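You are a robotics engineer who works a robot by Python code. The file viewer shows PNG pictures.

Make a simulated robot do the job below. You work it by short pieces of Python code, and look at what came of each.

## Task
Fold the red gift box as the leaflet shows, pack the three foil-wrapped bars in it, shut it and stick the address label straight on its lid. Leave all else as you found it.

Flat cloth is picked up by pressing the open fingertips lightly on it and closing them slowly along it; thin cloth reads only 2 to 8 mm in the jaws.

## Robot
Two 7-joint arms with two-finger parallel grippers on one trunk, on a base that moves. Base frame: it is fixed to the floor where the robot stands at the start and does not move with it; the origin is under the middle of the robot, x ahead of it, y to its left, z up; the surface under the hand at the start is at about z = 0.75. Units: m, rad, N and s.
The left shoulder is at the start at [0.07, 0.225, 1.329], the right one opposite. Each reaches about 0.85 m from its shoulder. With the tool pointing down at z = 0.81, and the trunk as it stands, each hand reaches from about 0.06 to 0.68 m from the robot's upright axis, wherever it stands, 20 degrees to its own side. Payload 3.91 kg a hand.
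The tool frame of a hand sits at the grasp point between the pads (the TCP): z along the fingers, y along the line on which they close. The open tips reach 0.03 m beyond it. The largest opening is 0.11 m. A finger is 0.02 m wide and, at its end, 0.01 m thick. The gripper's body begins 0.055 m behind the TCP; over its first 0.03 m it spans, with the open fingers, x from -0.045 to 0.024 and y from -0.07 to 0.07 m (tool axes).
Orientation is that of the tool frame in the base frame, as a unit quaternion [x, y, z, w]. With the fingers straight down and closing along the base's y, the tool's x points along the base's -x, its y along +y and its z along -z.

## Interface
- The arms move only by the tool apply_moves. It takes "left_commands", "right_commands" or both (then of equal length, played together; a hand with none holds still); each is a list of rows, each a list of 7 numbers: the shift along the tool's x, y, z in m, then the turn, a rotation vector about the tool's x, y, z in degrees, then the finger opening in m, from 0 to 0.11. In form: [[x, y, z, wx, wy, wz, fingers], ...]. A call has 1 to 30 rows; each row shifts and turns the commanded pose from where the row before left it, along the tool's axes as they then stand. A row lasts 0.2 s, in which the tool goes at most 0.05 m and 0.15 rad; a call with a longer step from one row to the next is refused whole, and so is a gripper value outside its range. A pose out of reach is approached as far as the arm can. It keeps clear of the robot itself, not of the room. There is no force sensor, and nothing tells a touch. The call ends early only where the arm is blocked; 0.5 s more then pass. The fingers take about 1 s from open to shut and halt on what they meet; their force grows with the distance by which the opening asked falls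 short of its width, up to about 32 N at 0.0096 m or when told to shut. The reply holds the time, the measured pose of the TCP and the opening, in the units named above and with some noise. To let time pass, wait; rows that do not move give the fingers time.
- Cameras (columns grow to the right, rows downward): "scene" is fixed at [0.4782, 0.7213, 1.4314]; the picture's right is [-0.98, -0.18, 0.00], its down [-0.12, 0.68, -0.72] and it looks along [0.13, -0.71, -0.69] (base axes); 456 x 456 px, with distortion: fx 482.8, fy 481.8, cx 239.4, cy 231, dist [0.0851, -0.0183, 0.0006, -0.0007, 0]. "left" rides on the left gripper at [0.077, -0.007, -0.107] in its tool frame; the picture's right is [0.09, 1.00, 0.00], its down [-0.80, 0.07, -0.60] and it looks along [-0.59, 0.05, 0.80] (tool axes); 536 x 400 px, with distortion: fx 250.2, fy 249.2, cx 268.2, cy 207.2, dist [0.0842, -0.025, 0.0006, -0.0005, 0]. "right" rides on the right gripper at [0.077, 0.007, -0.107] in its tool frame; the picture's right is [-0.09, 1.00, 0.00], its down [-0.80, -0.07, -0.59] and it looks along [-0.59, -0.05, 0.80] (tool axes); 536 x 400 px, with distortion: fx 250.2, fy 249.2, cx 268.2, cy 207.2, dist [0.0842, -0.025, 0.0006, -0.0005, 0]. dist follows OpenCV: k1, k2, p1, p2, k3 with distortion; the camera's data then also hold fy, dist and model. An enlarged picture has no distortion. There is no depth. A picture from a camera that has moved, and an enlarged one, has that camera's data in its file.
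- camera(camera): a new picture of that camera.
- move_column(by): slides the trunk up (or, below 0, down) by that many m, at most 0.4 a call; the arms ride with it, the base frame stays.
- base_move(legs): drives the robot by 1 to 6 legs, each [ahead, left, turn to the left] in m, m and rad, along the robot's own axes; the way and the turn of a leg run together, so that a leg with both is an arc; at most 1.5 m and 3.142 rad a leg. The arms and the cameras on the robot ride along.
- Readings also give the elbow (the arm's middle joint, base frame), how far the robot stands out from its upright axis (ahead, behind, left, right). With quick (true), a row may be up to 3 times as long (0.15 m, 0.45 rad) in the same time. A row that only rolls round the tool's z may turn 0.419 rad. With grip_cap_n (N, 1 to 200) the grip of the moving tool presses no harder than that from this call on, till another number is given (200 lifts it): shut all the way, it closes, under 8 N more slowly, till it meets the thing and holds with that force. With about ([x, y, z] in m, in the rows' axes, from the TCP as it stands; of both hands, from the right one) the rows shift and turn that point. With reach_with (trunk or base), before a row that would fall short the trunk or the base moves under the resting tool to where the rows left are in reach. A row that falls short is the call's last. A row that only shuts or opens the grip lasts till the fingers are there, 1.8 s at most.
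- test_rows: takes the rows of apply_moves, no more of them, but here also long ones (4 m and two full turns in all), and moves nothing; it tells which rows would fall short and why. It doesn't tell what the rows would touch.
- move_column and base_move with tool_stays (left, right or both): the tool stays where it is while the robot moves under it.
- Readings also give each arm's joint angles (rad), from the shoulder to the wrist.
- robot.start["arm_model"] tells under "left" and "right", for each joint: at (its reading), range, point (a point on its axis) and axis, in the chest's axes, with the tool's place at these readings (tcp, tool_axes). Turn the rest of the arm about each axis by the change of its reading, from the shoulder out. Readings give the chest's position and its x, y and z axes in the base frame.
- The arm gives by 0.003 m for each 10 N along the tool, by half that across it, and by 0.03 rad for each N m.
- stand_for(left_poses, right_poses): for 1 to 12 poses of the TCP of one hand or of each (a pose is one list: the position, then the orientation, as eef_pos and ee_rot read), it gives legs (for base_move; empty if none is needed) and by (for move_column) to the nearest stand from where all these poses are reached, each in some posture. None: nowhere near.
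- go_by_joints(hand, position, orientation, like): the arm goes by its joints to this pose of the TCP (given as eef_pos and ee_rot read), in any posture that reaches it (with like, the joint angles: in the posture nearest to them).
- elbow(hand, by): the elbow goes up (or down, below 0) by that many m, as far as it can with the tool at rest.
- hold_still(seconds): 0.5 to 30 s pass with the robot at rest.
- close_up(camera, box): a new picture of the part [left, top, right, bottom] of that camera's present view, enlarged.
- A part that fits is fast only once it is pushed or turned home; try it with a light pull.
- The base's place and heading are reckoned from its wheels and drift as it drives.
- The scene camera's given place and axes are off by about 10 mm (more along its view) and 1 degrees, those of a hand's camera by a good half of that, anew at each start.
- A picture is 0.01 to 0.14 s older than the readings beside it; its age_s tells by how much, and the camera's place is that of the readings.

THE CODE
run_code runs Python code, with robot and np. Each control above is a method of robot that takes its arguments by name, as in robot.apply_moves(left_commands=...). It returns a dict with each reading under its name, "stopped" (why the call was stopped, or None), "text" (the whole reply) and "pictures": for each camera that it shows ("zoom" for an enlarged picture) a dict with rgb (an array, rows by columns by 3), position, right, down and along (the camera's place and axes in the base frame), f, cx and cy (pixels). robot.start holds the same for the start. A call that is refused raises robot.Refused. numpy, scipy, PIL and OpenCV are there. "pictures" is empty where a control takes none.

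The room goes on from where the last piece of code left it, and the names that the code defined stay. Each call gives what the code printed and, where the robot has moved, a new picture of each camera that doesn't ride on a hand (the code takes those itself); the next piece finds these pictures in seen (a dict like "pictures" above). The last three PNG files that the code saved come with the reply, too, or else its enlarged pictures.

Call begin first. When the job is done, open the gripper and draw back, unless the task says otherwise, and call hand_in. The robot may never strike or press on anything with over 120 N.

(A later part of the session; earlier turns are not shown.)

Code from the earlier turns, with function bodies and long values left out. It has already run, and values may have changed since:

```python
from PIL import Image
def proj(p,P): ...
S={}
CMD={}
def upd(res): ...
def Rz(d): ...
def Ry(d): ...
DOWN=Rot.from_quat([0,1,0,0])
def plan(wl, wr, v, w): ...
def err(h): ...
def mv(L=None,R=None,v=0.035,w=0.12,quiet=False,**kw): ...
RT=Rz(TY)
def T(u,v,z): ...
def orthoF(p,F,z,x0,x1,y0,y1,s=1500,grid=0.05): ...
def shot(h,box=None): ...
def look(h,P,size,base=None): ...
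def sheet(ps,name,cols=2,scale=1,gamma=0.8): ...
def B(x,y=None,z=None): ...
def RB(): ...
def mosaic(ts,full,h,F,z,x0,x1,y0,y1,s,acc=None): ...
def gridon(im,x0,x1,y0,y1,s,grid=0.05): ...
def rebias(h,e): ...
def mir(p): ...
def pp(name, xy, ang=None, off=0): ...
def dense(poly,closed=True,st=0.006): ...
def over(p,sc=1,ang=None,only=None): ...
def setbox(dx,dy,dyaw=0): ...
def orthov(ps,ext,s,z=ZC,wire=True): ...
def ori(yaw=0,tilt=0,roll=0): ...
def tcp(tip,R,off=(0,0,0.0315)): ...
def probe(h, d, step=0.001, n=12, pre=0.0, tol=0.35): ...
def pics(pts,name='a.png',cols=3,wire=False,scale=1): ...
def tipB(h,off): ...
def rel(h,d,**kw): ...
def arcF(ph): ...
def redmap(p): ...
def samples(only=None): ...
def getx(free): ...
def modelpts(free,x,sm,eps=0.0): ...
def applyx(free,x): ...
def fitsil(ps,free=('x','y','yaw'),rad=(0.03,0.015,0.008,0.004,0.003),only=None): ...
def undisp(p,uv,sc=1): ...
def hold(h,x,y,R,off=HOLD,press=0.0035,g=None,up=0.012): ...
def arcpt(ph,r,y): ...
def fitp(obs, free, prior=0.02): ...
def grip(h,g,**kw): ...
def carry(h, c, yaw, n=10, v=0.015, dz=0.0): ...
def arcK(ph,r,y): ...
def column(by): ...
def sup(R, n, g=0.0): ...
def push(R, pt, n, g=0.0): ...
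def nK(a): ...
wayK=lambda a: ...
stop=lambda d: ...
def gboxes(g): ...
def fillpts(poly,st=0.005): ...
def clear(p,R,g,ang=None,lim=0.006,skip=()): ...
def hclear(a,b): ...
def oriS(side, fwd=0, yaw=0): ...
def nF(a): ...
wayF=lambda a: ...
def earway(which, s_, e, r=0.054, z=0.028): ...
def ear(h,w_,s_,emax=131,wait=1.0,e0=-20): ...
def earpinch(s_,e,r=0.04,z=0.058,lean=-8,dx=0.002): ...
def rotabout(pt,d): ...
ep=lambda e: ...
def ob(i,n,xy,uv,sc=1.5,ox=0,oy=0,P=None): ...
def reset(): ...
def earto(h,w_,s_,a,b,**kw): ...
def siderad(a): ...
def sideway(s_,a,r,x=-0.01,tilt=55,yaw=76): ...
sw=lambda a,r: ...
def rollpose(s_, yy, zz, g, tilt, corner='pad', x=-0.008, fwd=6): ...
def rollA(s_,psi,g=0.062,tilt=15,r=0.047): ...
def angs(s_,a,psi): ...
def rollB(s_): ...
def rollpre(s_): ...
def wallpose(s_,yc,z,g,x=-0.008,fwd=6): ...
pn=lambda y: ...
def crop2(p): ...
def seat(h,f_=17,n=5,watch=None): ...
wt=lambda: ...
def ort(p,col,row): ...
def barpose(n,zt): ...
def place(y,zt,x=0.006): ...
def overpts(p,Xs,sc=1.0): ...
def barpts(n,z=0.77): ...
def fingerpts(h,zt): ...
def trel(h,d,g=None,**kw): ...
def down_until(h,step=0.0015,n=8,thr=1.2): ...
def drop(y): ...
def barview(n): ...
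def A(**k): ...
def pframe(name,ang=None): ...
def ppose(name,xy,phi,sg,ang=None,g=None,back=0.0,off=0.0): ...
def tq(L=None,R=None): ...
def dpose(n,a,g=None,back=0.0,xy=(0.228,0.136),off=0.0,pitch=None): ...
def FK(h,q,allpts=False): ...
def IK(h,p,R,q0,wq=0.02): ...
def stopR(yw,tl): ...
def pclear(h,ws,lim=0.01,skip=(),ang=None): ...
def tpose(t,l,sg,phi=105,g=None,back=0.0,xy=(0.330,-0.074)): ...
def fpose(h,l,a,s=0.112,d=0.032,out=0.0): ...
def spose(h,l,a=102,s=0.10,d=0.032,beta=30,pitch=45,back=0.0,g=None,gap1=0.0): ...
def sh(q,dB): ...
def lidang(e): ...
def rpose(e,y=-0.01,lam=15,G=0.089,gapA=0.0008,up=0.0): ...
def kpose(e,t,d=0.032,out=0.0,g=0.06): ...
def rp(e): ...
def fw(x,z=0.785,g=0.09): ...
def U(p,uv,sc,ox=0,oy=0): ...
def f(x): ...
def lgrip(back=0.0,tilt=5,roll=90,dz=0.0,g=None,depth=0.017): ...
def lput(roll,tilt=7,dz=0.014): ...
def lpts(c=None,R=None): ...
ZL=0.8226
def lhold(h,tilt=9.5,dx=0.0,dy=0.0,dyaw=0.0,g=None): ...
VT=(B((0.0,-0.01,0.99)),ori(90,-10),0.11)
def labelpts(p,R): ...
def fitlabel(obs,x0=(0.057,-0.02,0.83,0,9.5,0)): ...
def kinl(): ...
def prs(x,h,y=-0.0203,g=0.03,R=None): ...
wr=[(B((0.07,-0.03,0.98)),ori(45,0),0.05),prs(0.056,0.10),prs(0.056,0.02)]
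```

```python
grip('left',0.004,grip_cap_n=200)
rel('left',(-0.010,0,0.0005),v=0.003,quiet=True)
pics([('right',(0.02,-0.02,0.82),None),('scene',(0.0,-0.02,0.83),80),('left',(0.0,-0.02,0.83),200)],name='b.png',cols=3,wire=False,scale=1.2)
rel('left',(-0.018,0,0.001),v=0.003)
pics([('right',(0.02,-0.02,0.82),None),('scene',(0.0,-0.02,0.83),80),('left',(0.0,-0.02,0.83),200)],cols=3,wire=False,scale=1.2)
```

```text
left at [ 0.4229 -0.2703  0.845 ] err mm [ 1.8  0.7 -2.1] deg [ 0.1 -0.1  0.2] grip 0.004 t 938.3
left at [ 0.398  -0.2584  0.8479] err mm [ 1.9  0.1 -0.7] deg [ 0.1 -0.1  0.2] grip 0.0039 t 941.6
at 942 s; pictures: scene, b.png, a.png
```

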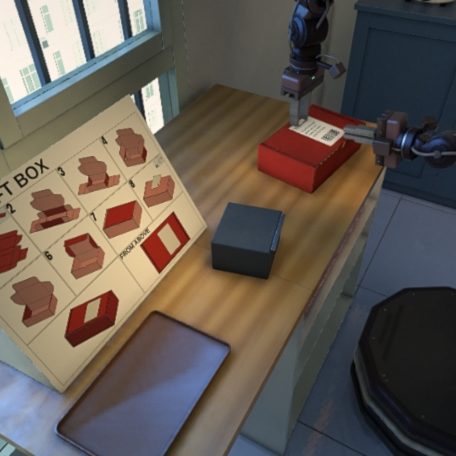

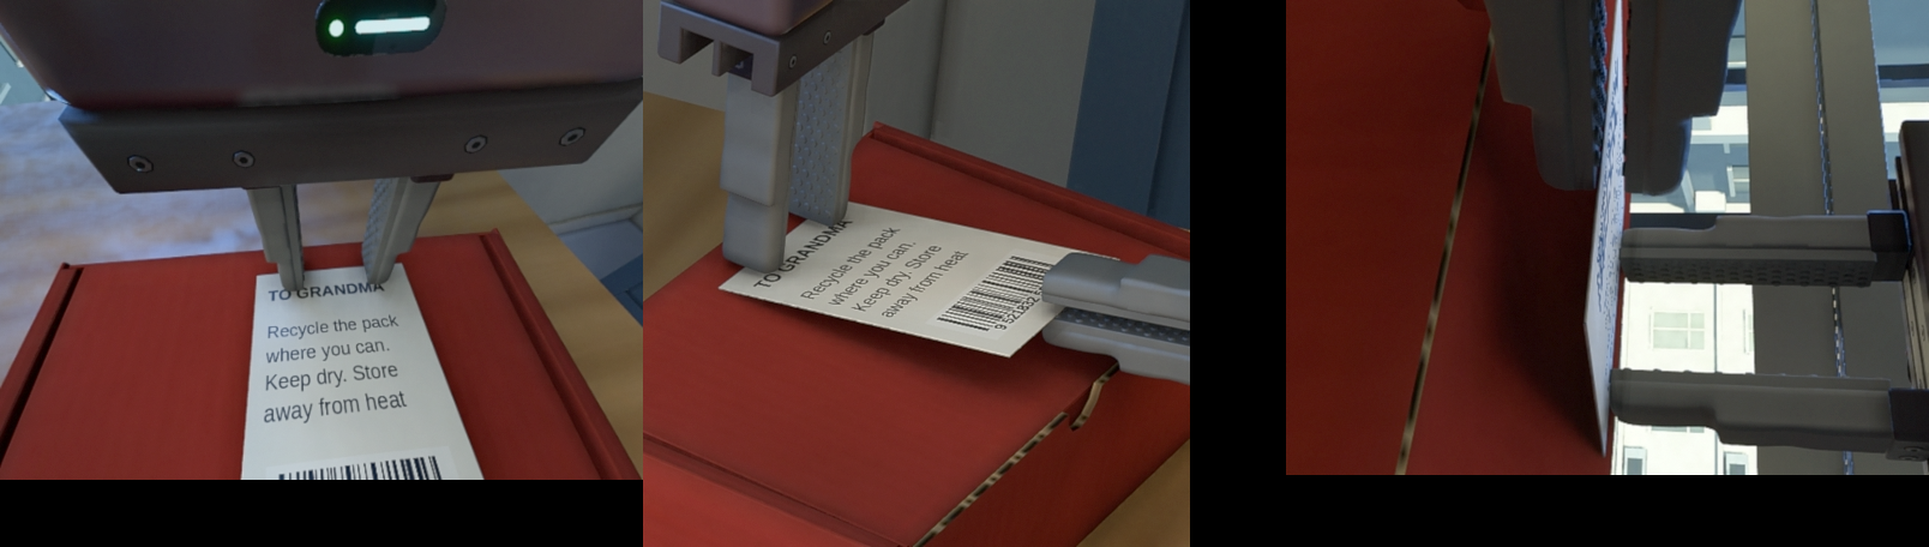

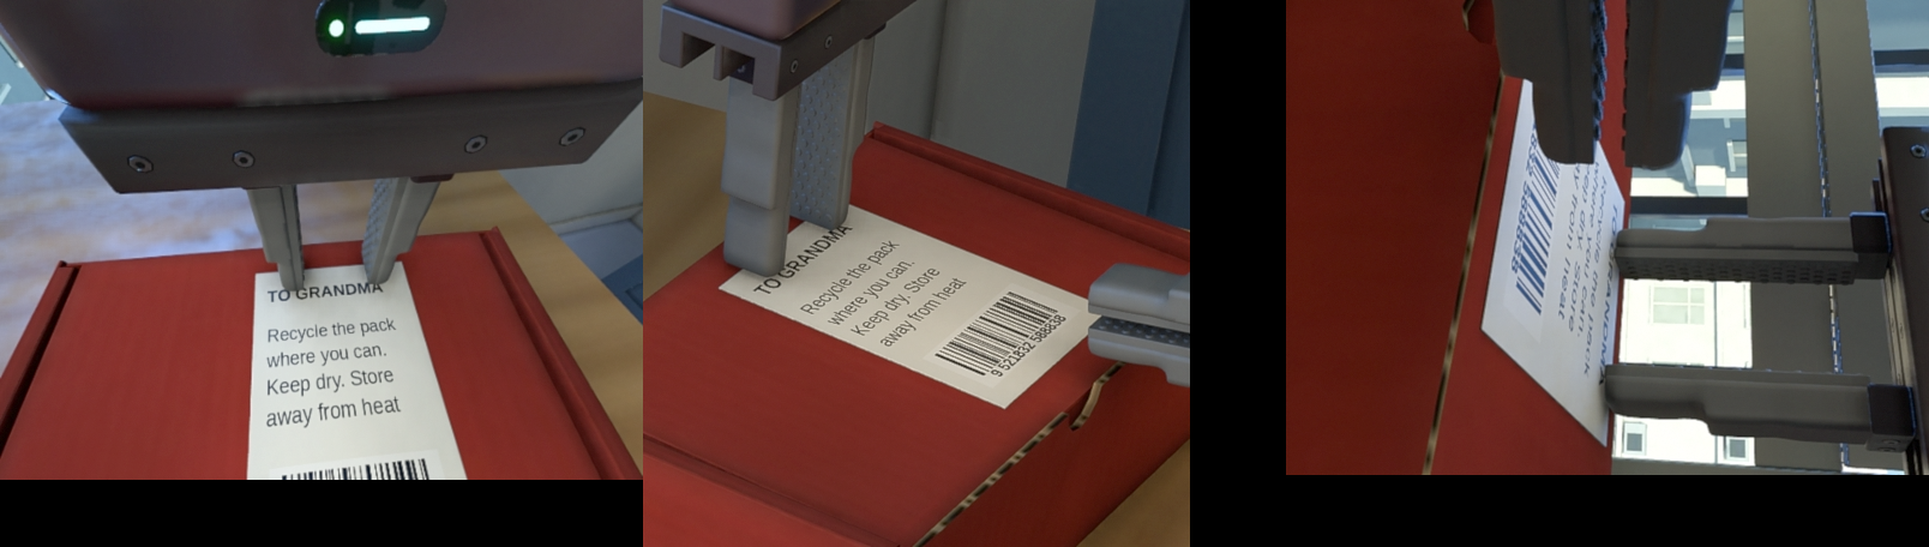

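```python
rel('left',(-0.02,0,0.003),quiet=True)
print(tipB('right',(0,0,0.0315)),err('right')[0])
rel('right',(0,0,-0.001),quiet=True); upd(robot.hold_still(seconds=1.5)); print(tipB('right',(0,0,0.0315)),err('right')[0])
def pressat(x,over=0.003,g=0.04,y=-0.0205,hold=1.5):
    mv(R=[(CMD['right'][0]*[1,1,0]+[0,0,ZL+0.0315+0.008],None),prs(x,0.008,y,g),prs(x,0.002,y,g)],v=0.008,quiet=True)
    e=err('right')[0][2]/1000; out=[]
    for d in np.arange(0.001,over+1e-6,0.001):
        mv(R=prs(x,-d,y,g),quiet=True); out.append((round(tipB('right',(0,0,0.0315))[2],4),round(err('right')[0][2],1)))
    upd(robot.hold_still(seconds=hold)); print(x,'e0',round(e*1000,1),out,round(tipB('right',(0,0,0.0315))[2],4))
ref=look('left',B((-0.07,-0.07,0.82)),150)
pressat(0.022,0.003)
p=look('left',B((-0.07,-0.07,0.82)),150)
sheet([ref,p,look('scene',B((0,-0.02,0.82)),90)],'a.png',cols=3,scale=1.2)
```

```text
[ 0.0553 -0.0224  0.822 ] [ 0.0614 -2.448   1.4   ]
[ 0.0553 -0.0224  0.822 ] [ 0.0614 -2.448   2.4   ]
0.022 e0 1.2 [(np.float64(0.8219), np.float64(0.3)), (np.float64(0.8218), np.float64(1.2)), (np.float64(0.8217), np.float64(2.1))] 0.8217
at 949 s; pictures: scene, a.png
```

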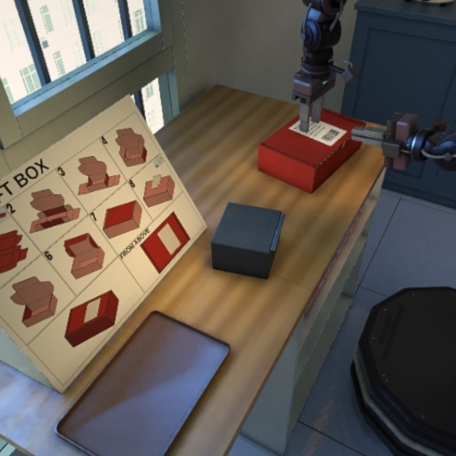

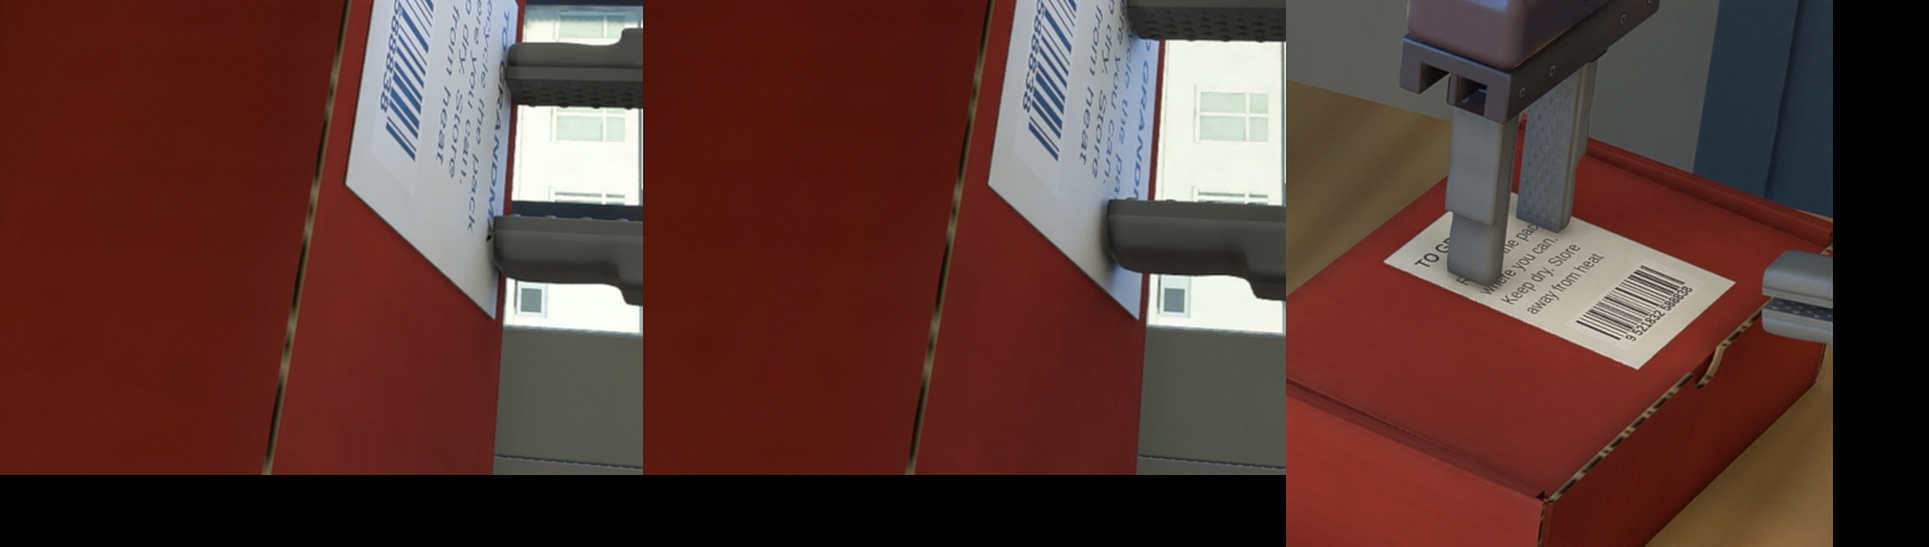

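```python
print(hclear(prs(-0.04,0.008,g=0.04),tuple(CMD['left'])),tq(R=[prs(0,0.008),prs(-0.04,0.008)]))
pressat(0.0,0.004)
p1=look('left',B((-0.07,-0.07,0.82)),150)
sheet([ref,p1,look('scene',B((0,-0.02,0.82)),90)],'a.png',cols=3,scale=1.2)
```

```text
(0.029, 'cam|body') every row is in reach
0.0 e0 1.1 [(np.float64(0.823), np.float64(1.4)), (np.float64(0.8214), np.float64(0.8)), (np.float64(0.8211), np.float64(1.5)), (np.float64(0.821), np.float64(2.4))] 0.821
at 954 s; pictures: scene, a.png
```

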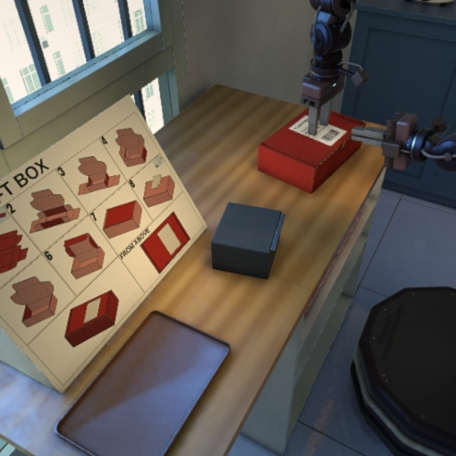

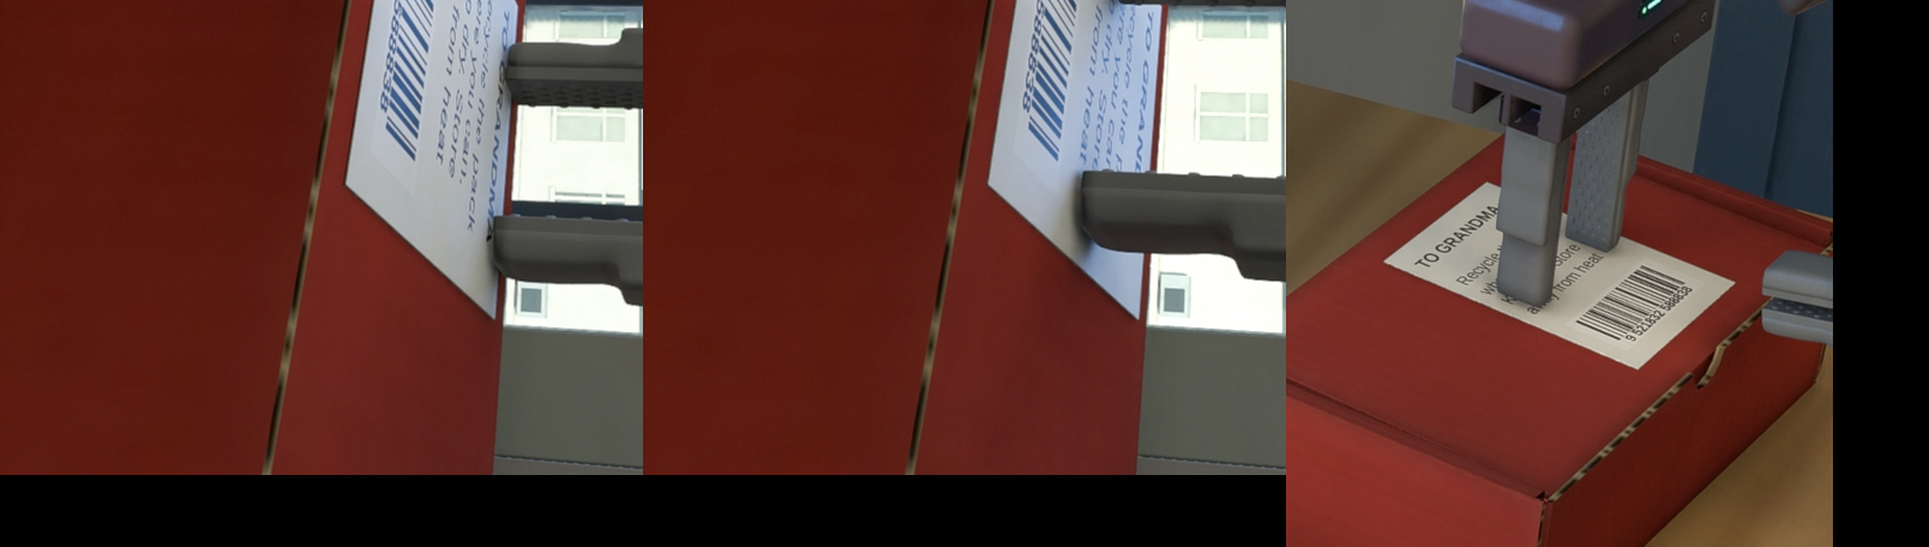

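```python
rel('right',(0,0,-0.0015),quiet=True); upd(robot.hold_still(seconds=2)); print(tipB('right',(0,0,0.0315)),err('right')[0])
rel('left',(-0.015,0,0.0),quiet=True)
ref=look('left',B((-0.07,-0.07,0.82)),150)
pressat(-0.022,0.005)
pressat(-0.042,0.005)
p1=look('left',B((-0.07,-0.07,0.82)),150)
sheet([ref,p1,look('scene',B((0,-0.02,0.82)),90)],'a.png',cols=3,scale=1.2)
```

```text
[ 0.0025 -0.0215  0.8208] [ 1.7169 -1.8853  3.7   ]
-0.022 e0 -0.8 [(np.float64(0.822), np.float64(0.4)), (np.float64(0.8202), np.float64(-0.4)), (np.float64(0.8198), np.float64(0.2)), (np.float64(0.8197), np.float64(1.1)), (np.float64(0.8203), np.float64(2.7))] 0.8203
-0.042 e0 -1.4 [(np.float64(0.8216), np.float64(0.0)), (np.float64(0.8209), np.float64(0.3)), (np.float64(0.8196), np.float64(0.0)), (np.float64(0.8196), np.float64(1.0)), (np.float64(0.8201), np.float64(2.5))] 0.82
at 968 s; pictures: scene, a.png
```

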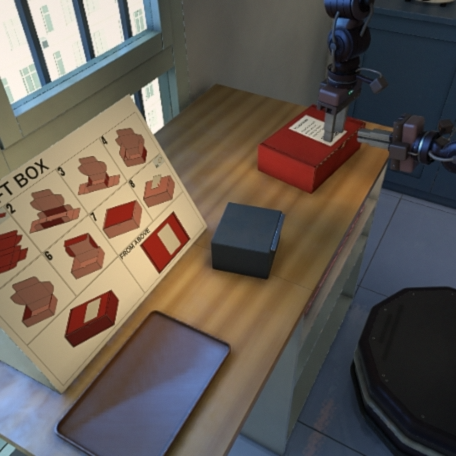

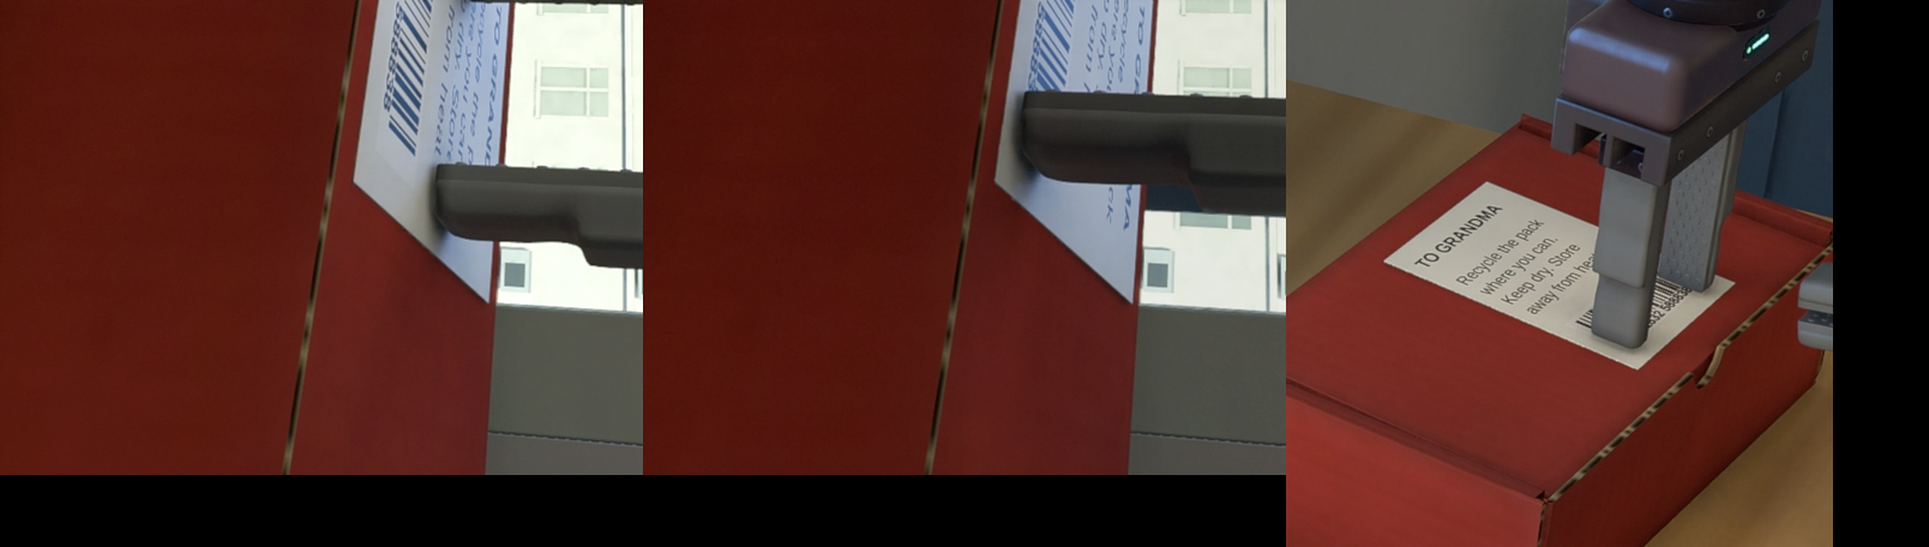

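```python
pressat(0.042,0.004)
mv(R=prs(0.042,0.01,-0.0205,0.04),v=0.005,quiet=True)
RW=ori(0,50)
def fw2(x,z=0.795,g=0.07): return (tcp((x,-0.02,z),RW,(-0.009,0,0.0305)),RW,g)
wl=[sh(tuple(CMD['left']),np.array([-0.01,0,0.03])),(B((-0.135,-0.02,0.88)),RB()*Ry(-62)*Rz(45)*DOWN,0.04),fw2(-0.10,0.84),fw2(-0.09),fw2(-0.0775)]
t=tq(L=wl); c=pclear('left',wl[:4],0.012); print(t,c)
P=plan(wl,None,0.01,0.06)['left']; print(min(hclear(tuple(q),tuple(CMD['right'])) for q in P[::2]))
```

```text
0.042 e0 0.8 [(np.float64(0.8238), np.float64(2.2)), (np.float64(0.8237), np.float64(3.1)), (np.float64(0.8236), np.float64(4.0)), (np.float64(0.8235), np.float64(4.9))] 0.8234
every row is in reach {}
(0.073, 'f-|cam')
at 975 s; pictures: scene
```

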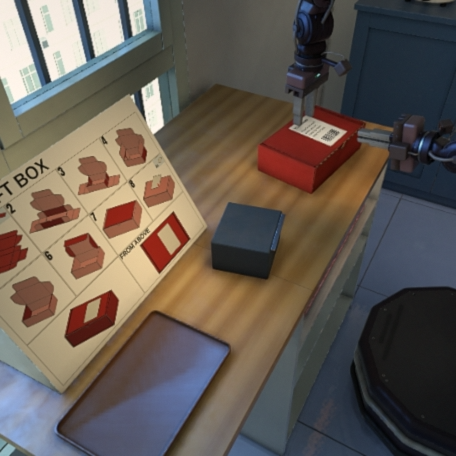

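```python
mv(L=wl[:4],v=0.015,quiet=True); mv(L=wl[4],v=0.004)
pressat(0.03,0.003,hold=0.5)
zb=[250,95,380,225]
bx=shot('scene'); u,v=proj(bx,B((0,-0.02,0.82)))[0]; zb=[u-45,v-45,u+45,v+45]
s0=shot('scene',zb)
rel('right',(-0.006,0,0),v=0.002)
s1=shot('scene',zb)
rel('right',(0,0,0.015),v=0.005,quiet=True)
s2=shot('scene',zb)
d=np.abs(s2['rgb'].astype(int)-s0['rgb'].astype(int)).sum(2); d=np.clip(d*2,0,255).astype(np.uint8)
sheet([s0,s1,s2,np.dstack([d]*3)],'a.png',cols=2,scale=1.5)
```

```text
left at [ 0.3914 -0.2542  0.8066] err mm [ 1.3 -1.  -1.1] deg [-0.1  0.2  0.1] grip 0.07 t 980.9
0.03 e0 -1.3 [(np.float64(0.8221), np.float64(0.5)), (np.float64(0.822), np.float64(1.4)), (np.float64(0.822), np.float64(2.4))] 0.822
right at [ 0.5075 -0.3135  0.8547] err mm [ 0.9 -1.2  3.6] deg [-0.2 -0.2 -0.5] grip 0.0406 t 985.1
at 986 s; pictures: scene, a.png
```

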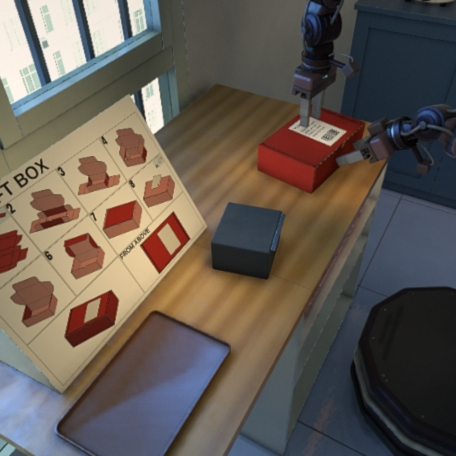

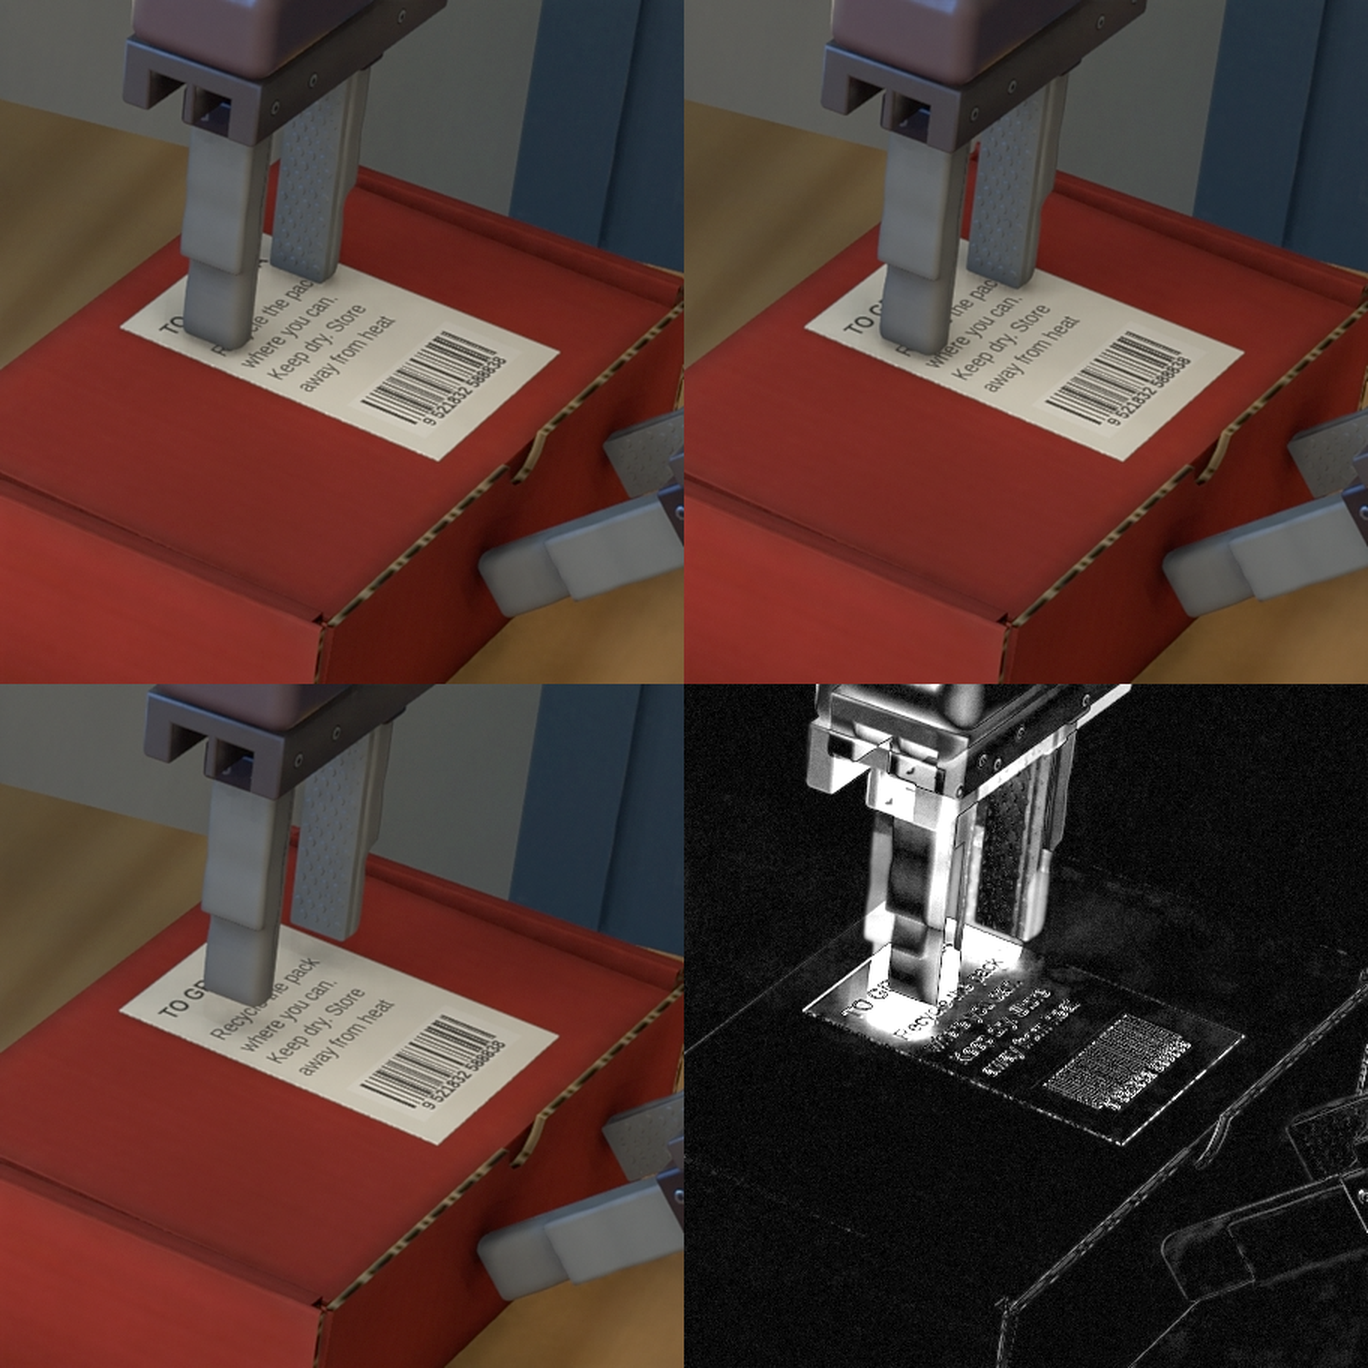

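```python
wl=[fw2(-0.10,0.80),fw2(-0.115,0.86),(B((-0.12,0.16,0.93)),ori(-40,45),0.11)]
t=tq(L=wl); print(t,pclear('left',wl[1:],0.01))
mv(L=wl[:2],v=0.015,quiet=True)
if t.startswith('every'): mv(L=wl[2])
wr=[prs(0.03,0.10),(B((0.03,-0.02,0.98)),ori(45,0),0.11),VT]
t=tq(R=wr); print(t)
if t.startswith('every'): mv(R=wr)
upd(robot.hold_still(seconds=20))
pics([('right',(0,-0.02,0.82),340),('left',(0,0,0.8),300),('scene',(0,0,0.8),130)],cols=3,wire=False,scale=1.2)
o_=orthoF(PP[0],B,ZL-0.001,-0.10,0.10,-0.135,0.135,s=4500,grid=0.02); Image.fromarray(o_).save('b.png')
```

```text
every row is in reach {'f+|F': 5.8, 'f-|F': 5.8, 'f+|tuck': 9.9, 'f-|tuck': 9.9}
left at [ 0.4608 -0.0882  0.9274] err mm [ 1.9 -1.8 -2.6] deg [0.1 0.3 0. ] grip 0.11 t 990.0
every row is in reach
right at [ 0.4869 -0.2912  0.989 ] err mm [-0.3 -2.  -1. ] deg [ 0.1 -0.4 -0.5] grip 0.1102 t 994.0
at 1014 s; pictures: scene, a.png, b.png
```

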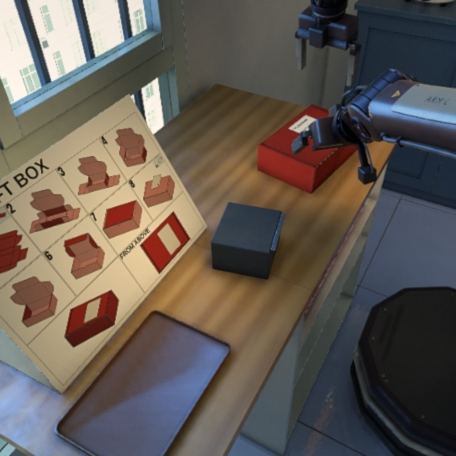

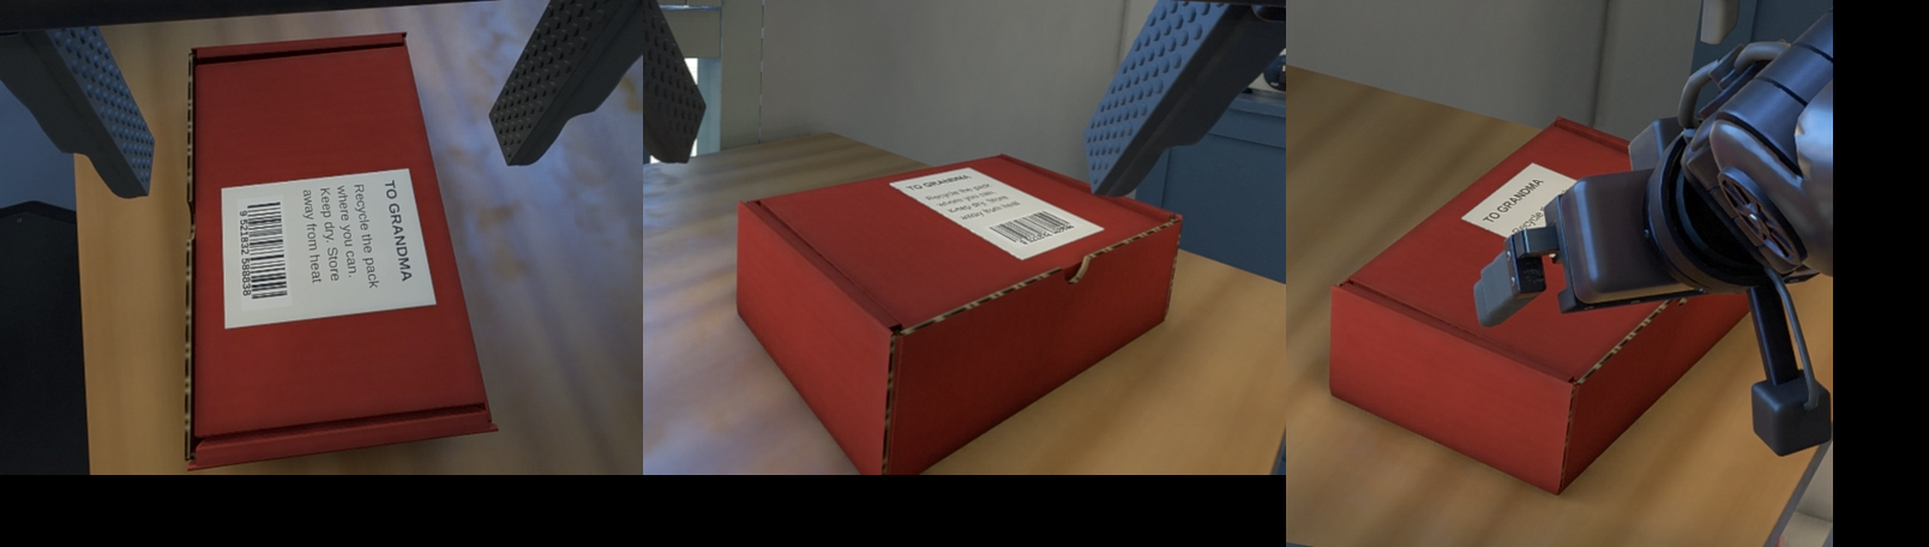

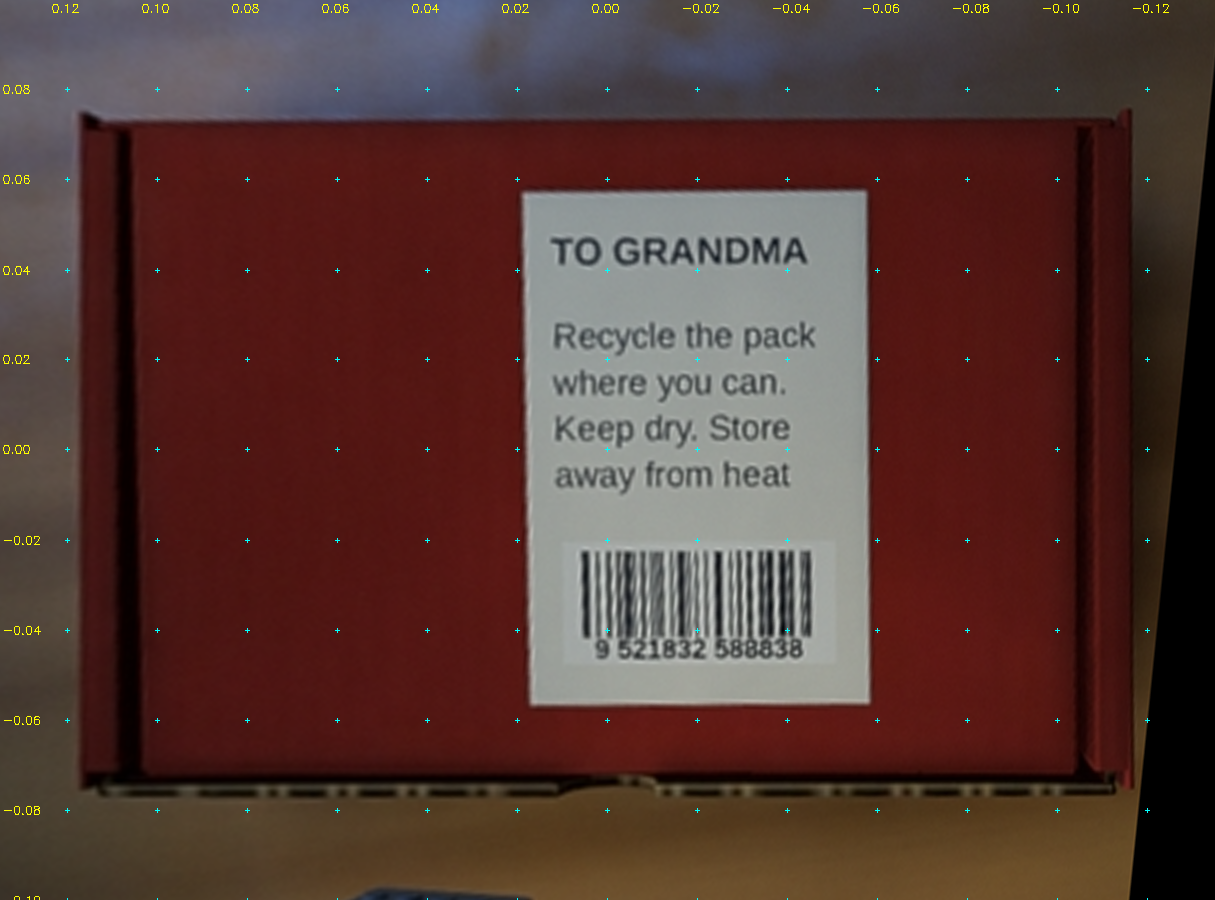

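```python
wr=[(B((-0.04,-0.20,1.0)),ori(75,15),0.11)]
wl=[(T(0.40,0.13,0.99),RT*Rz(-55)*Ry(-35)*DOWN,0.11)]
print(tq(R=wr),tq(L=wl))
if tq(R=wr).startswith('every'): mv(R=wr)
if tq(L=wl).startswith('every'): mv(L=wl)
upd(robot.hold_still(seconds=10))
a=robot.start['pictures']['scene']['rgb']; b=shot('scene')['rgb']
sheet([a,b,((a.astype(int)+b)//2).astype(np.uint8)],'a.png',cols=3,scale=1.4)
pics([('right',(0,0,0.8),330),('left',(0,0,0.8),260)],name='b.png',cols=2,wire=False,scale=1.5)
```

```text
every row is in reach every row is in reach
right at [ 0.3654 -0.4436  0.9985] err mm [-3.5  0.4 -1.5] deg [ 0.3 -0.1 -0.1] grip 0.1102 t 1016.3
left at [0.4212 0.0158 0.9894] err mm [ 0.9  1.1 -0.6] deg [-0.2  0.   0.1] grip 0.11 t 1017.6
at 1028 s; pictures: scene, a.png, b.png
```

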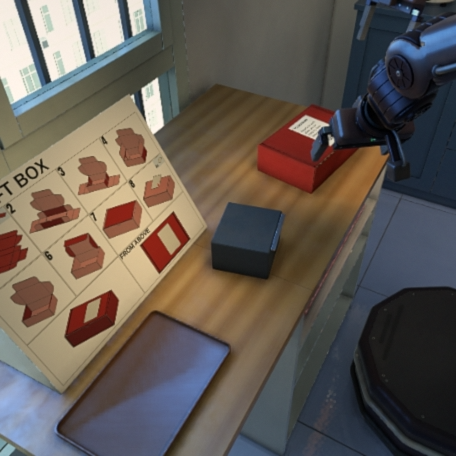

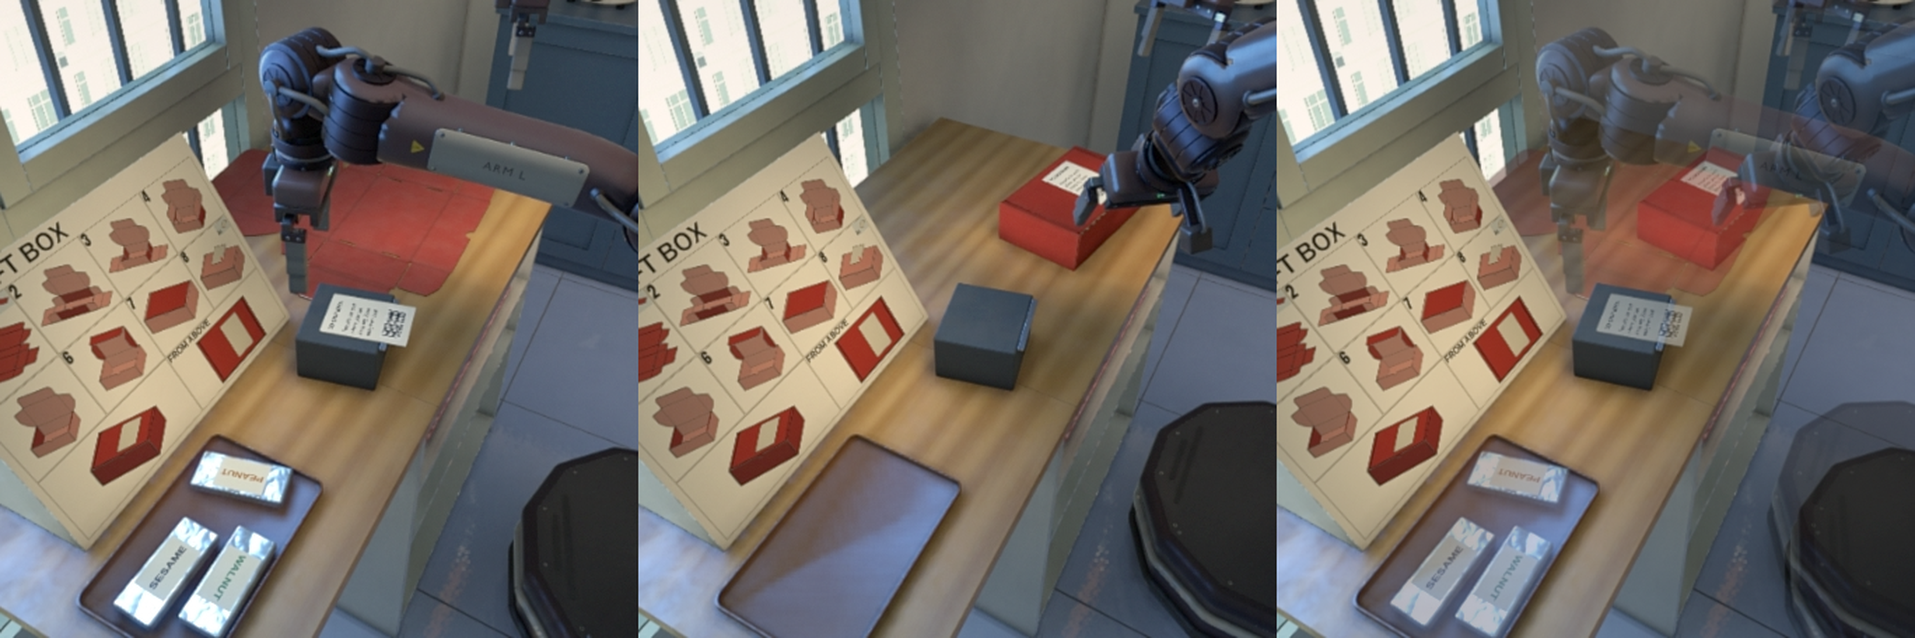

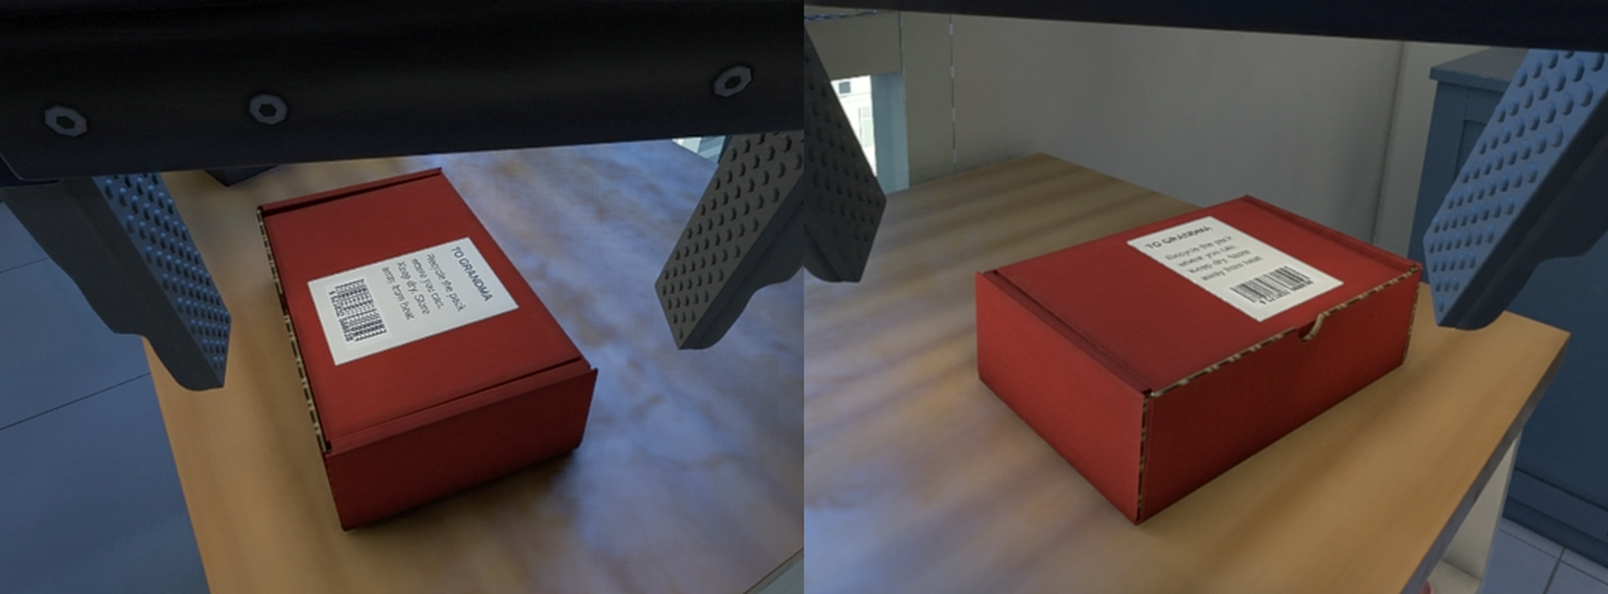

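Request:
hand_in()

```text
Handed in.
```

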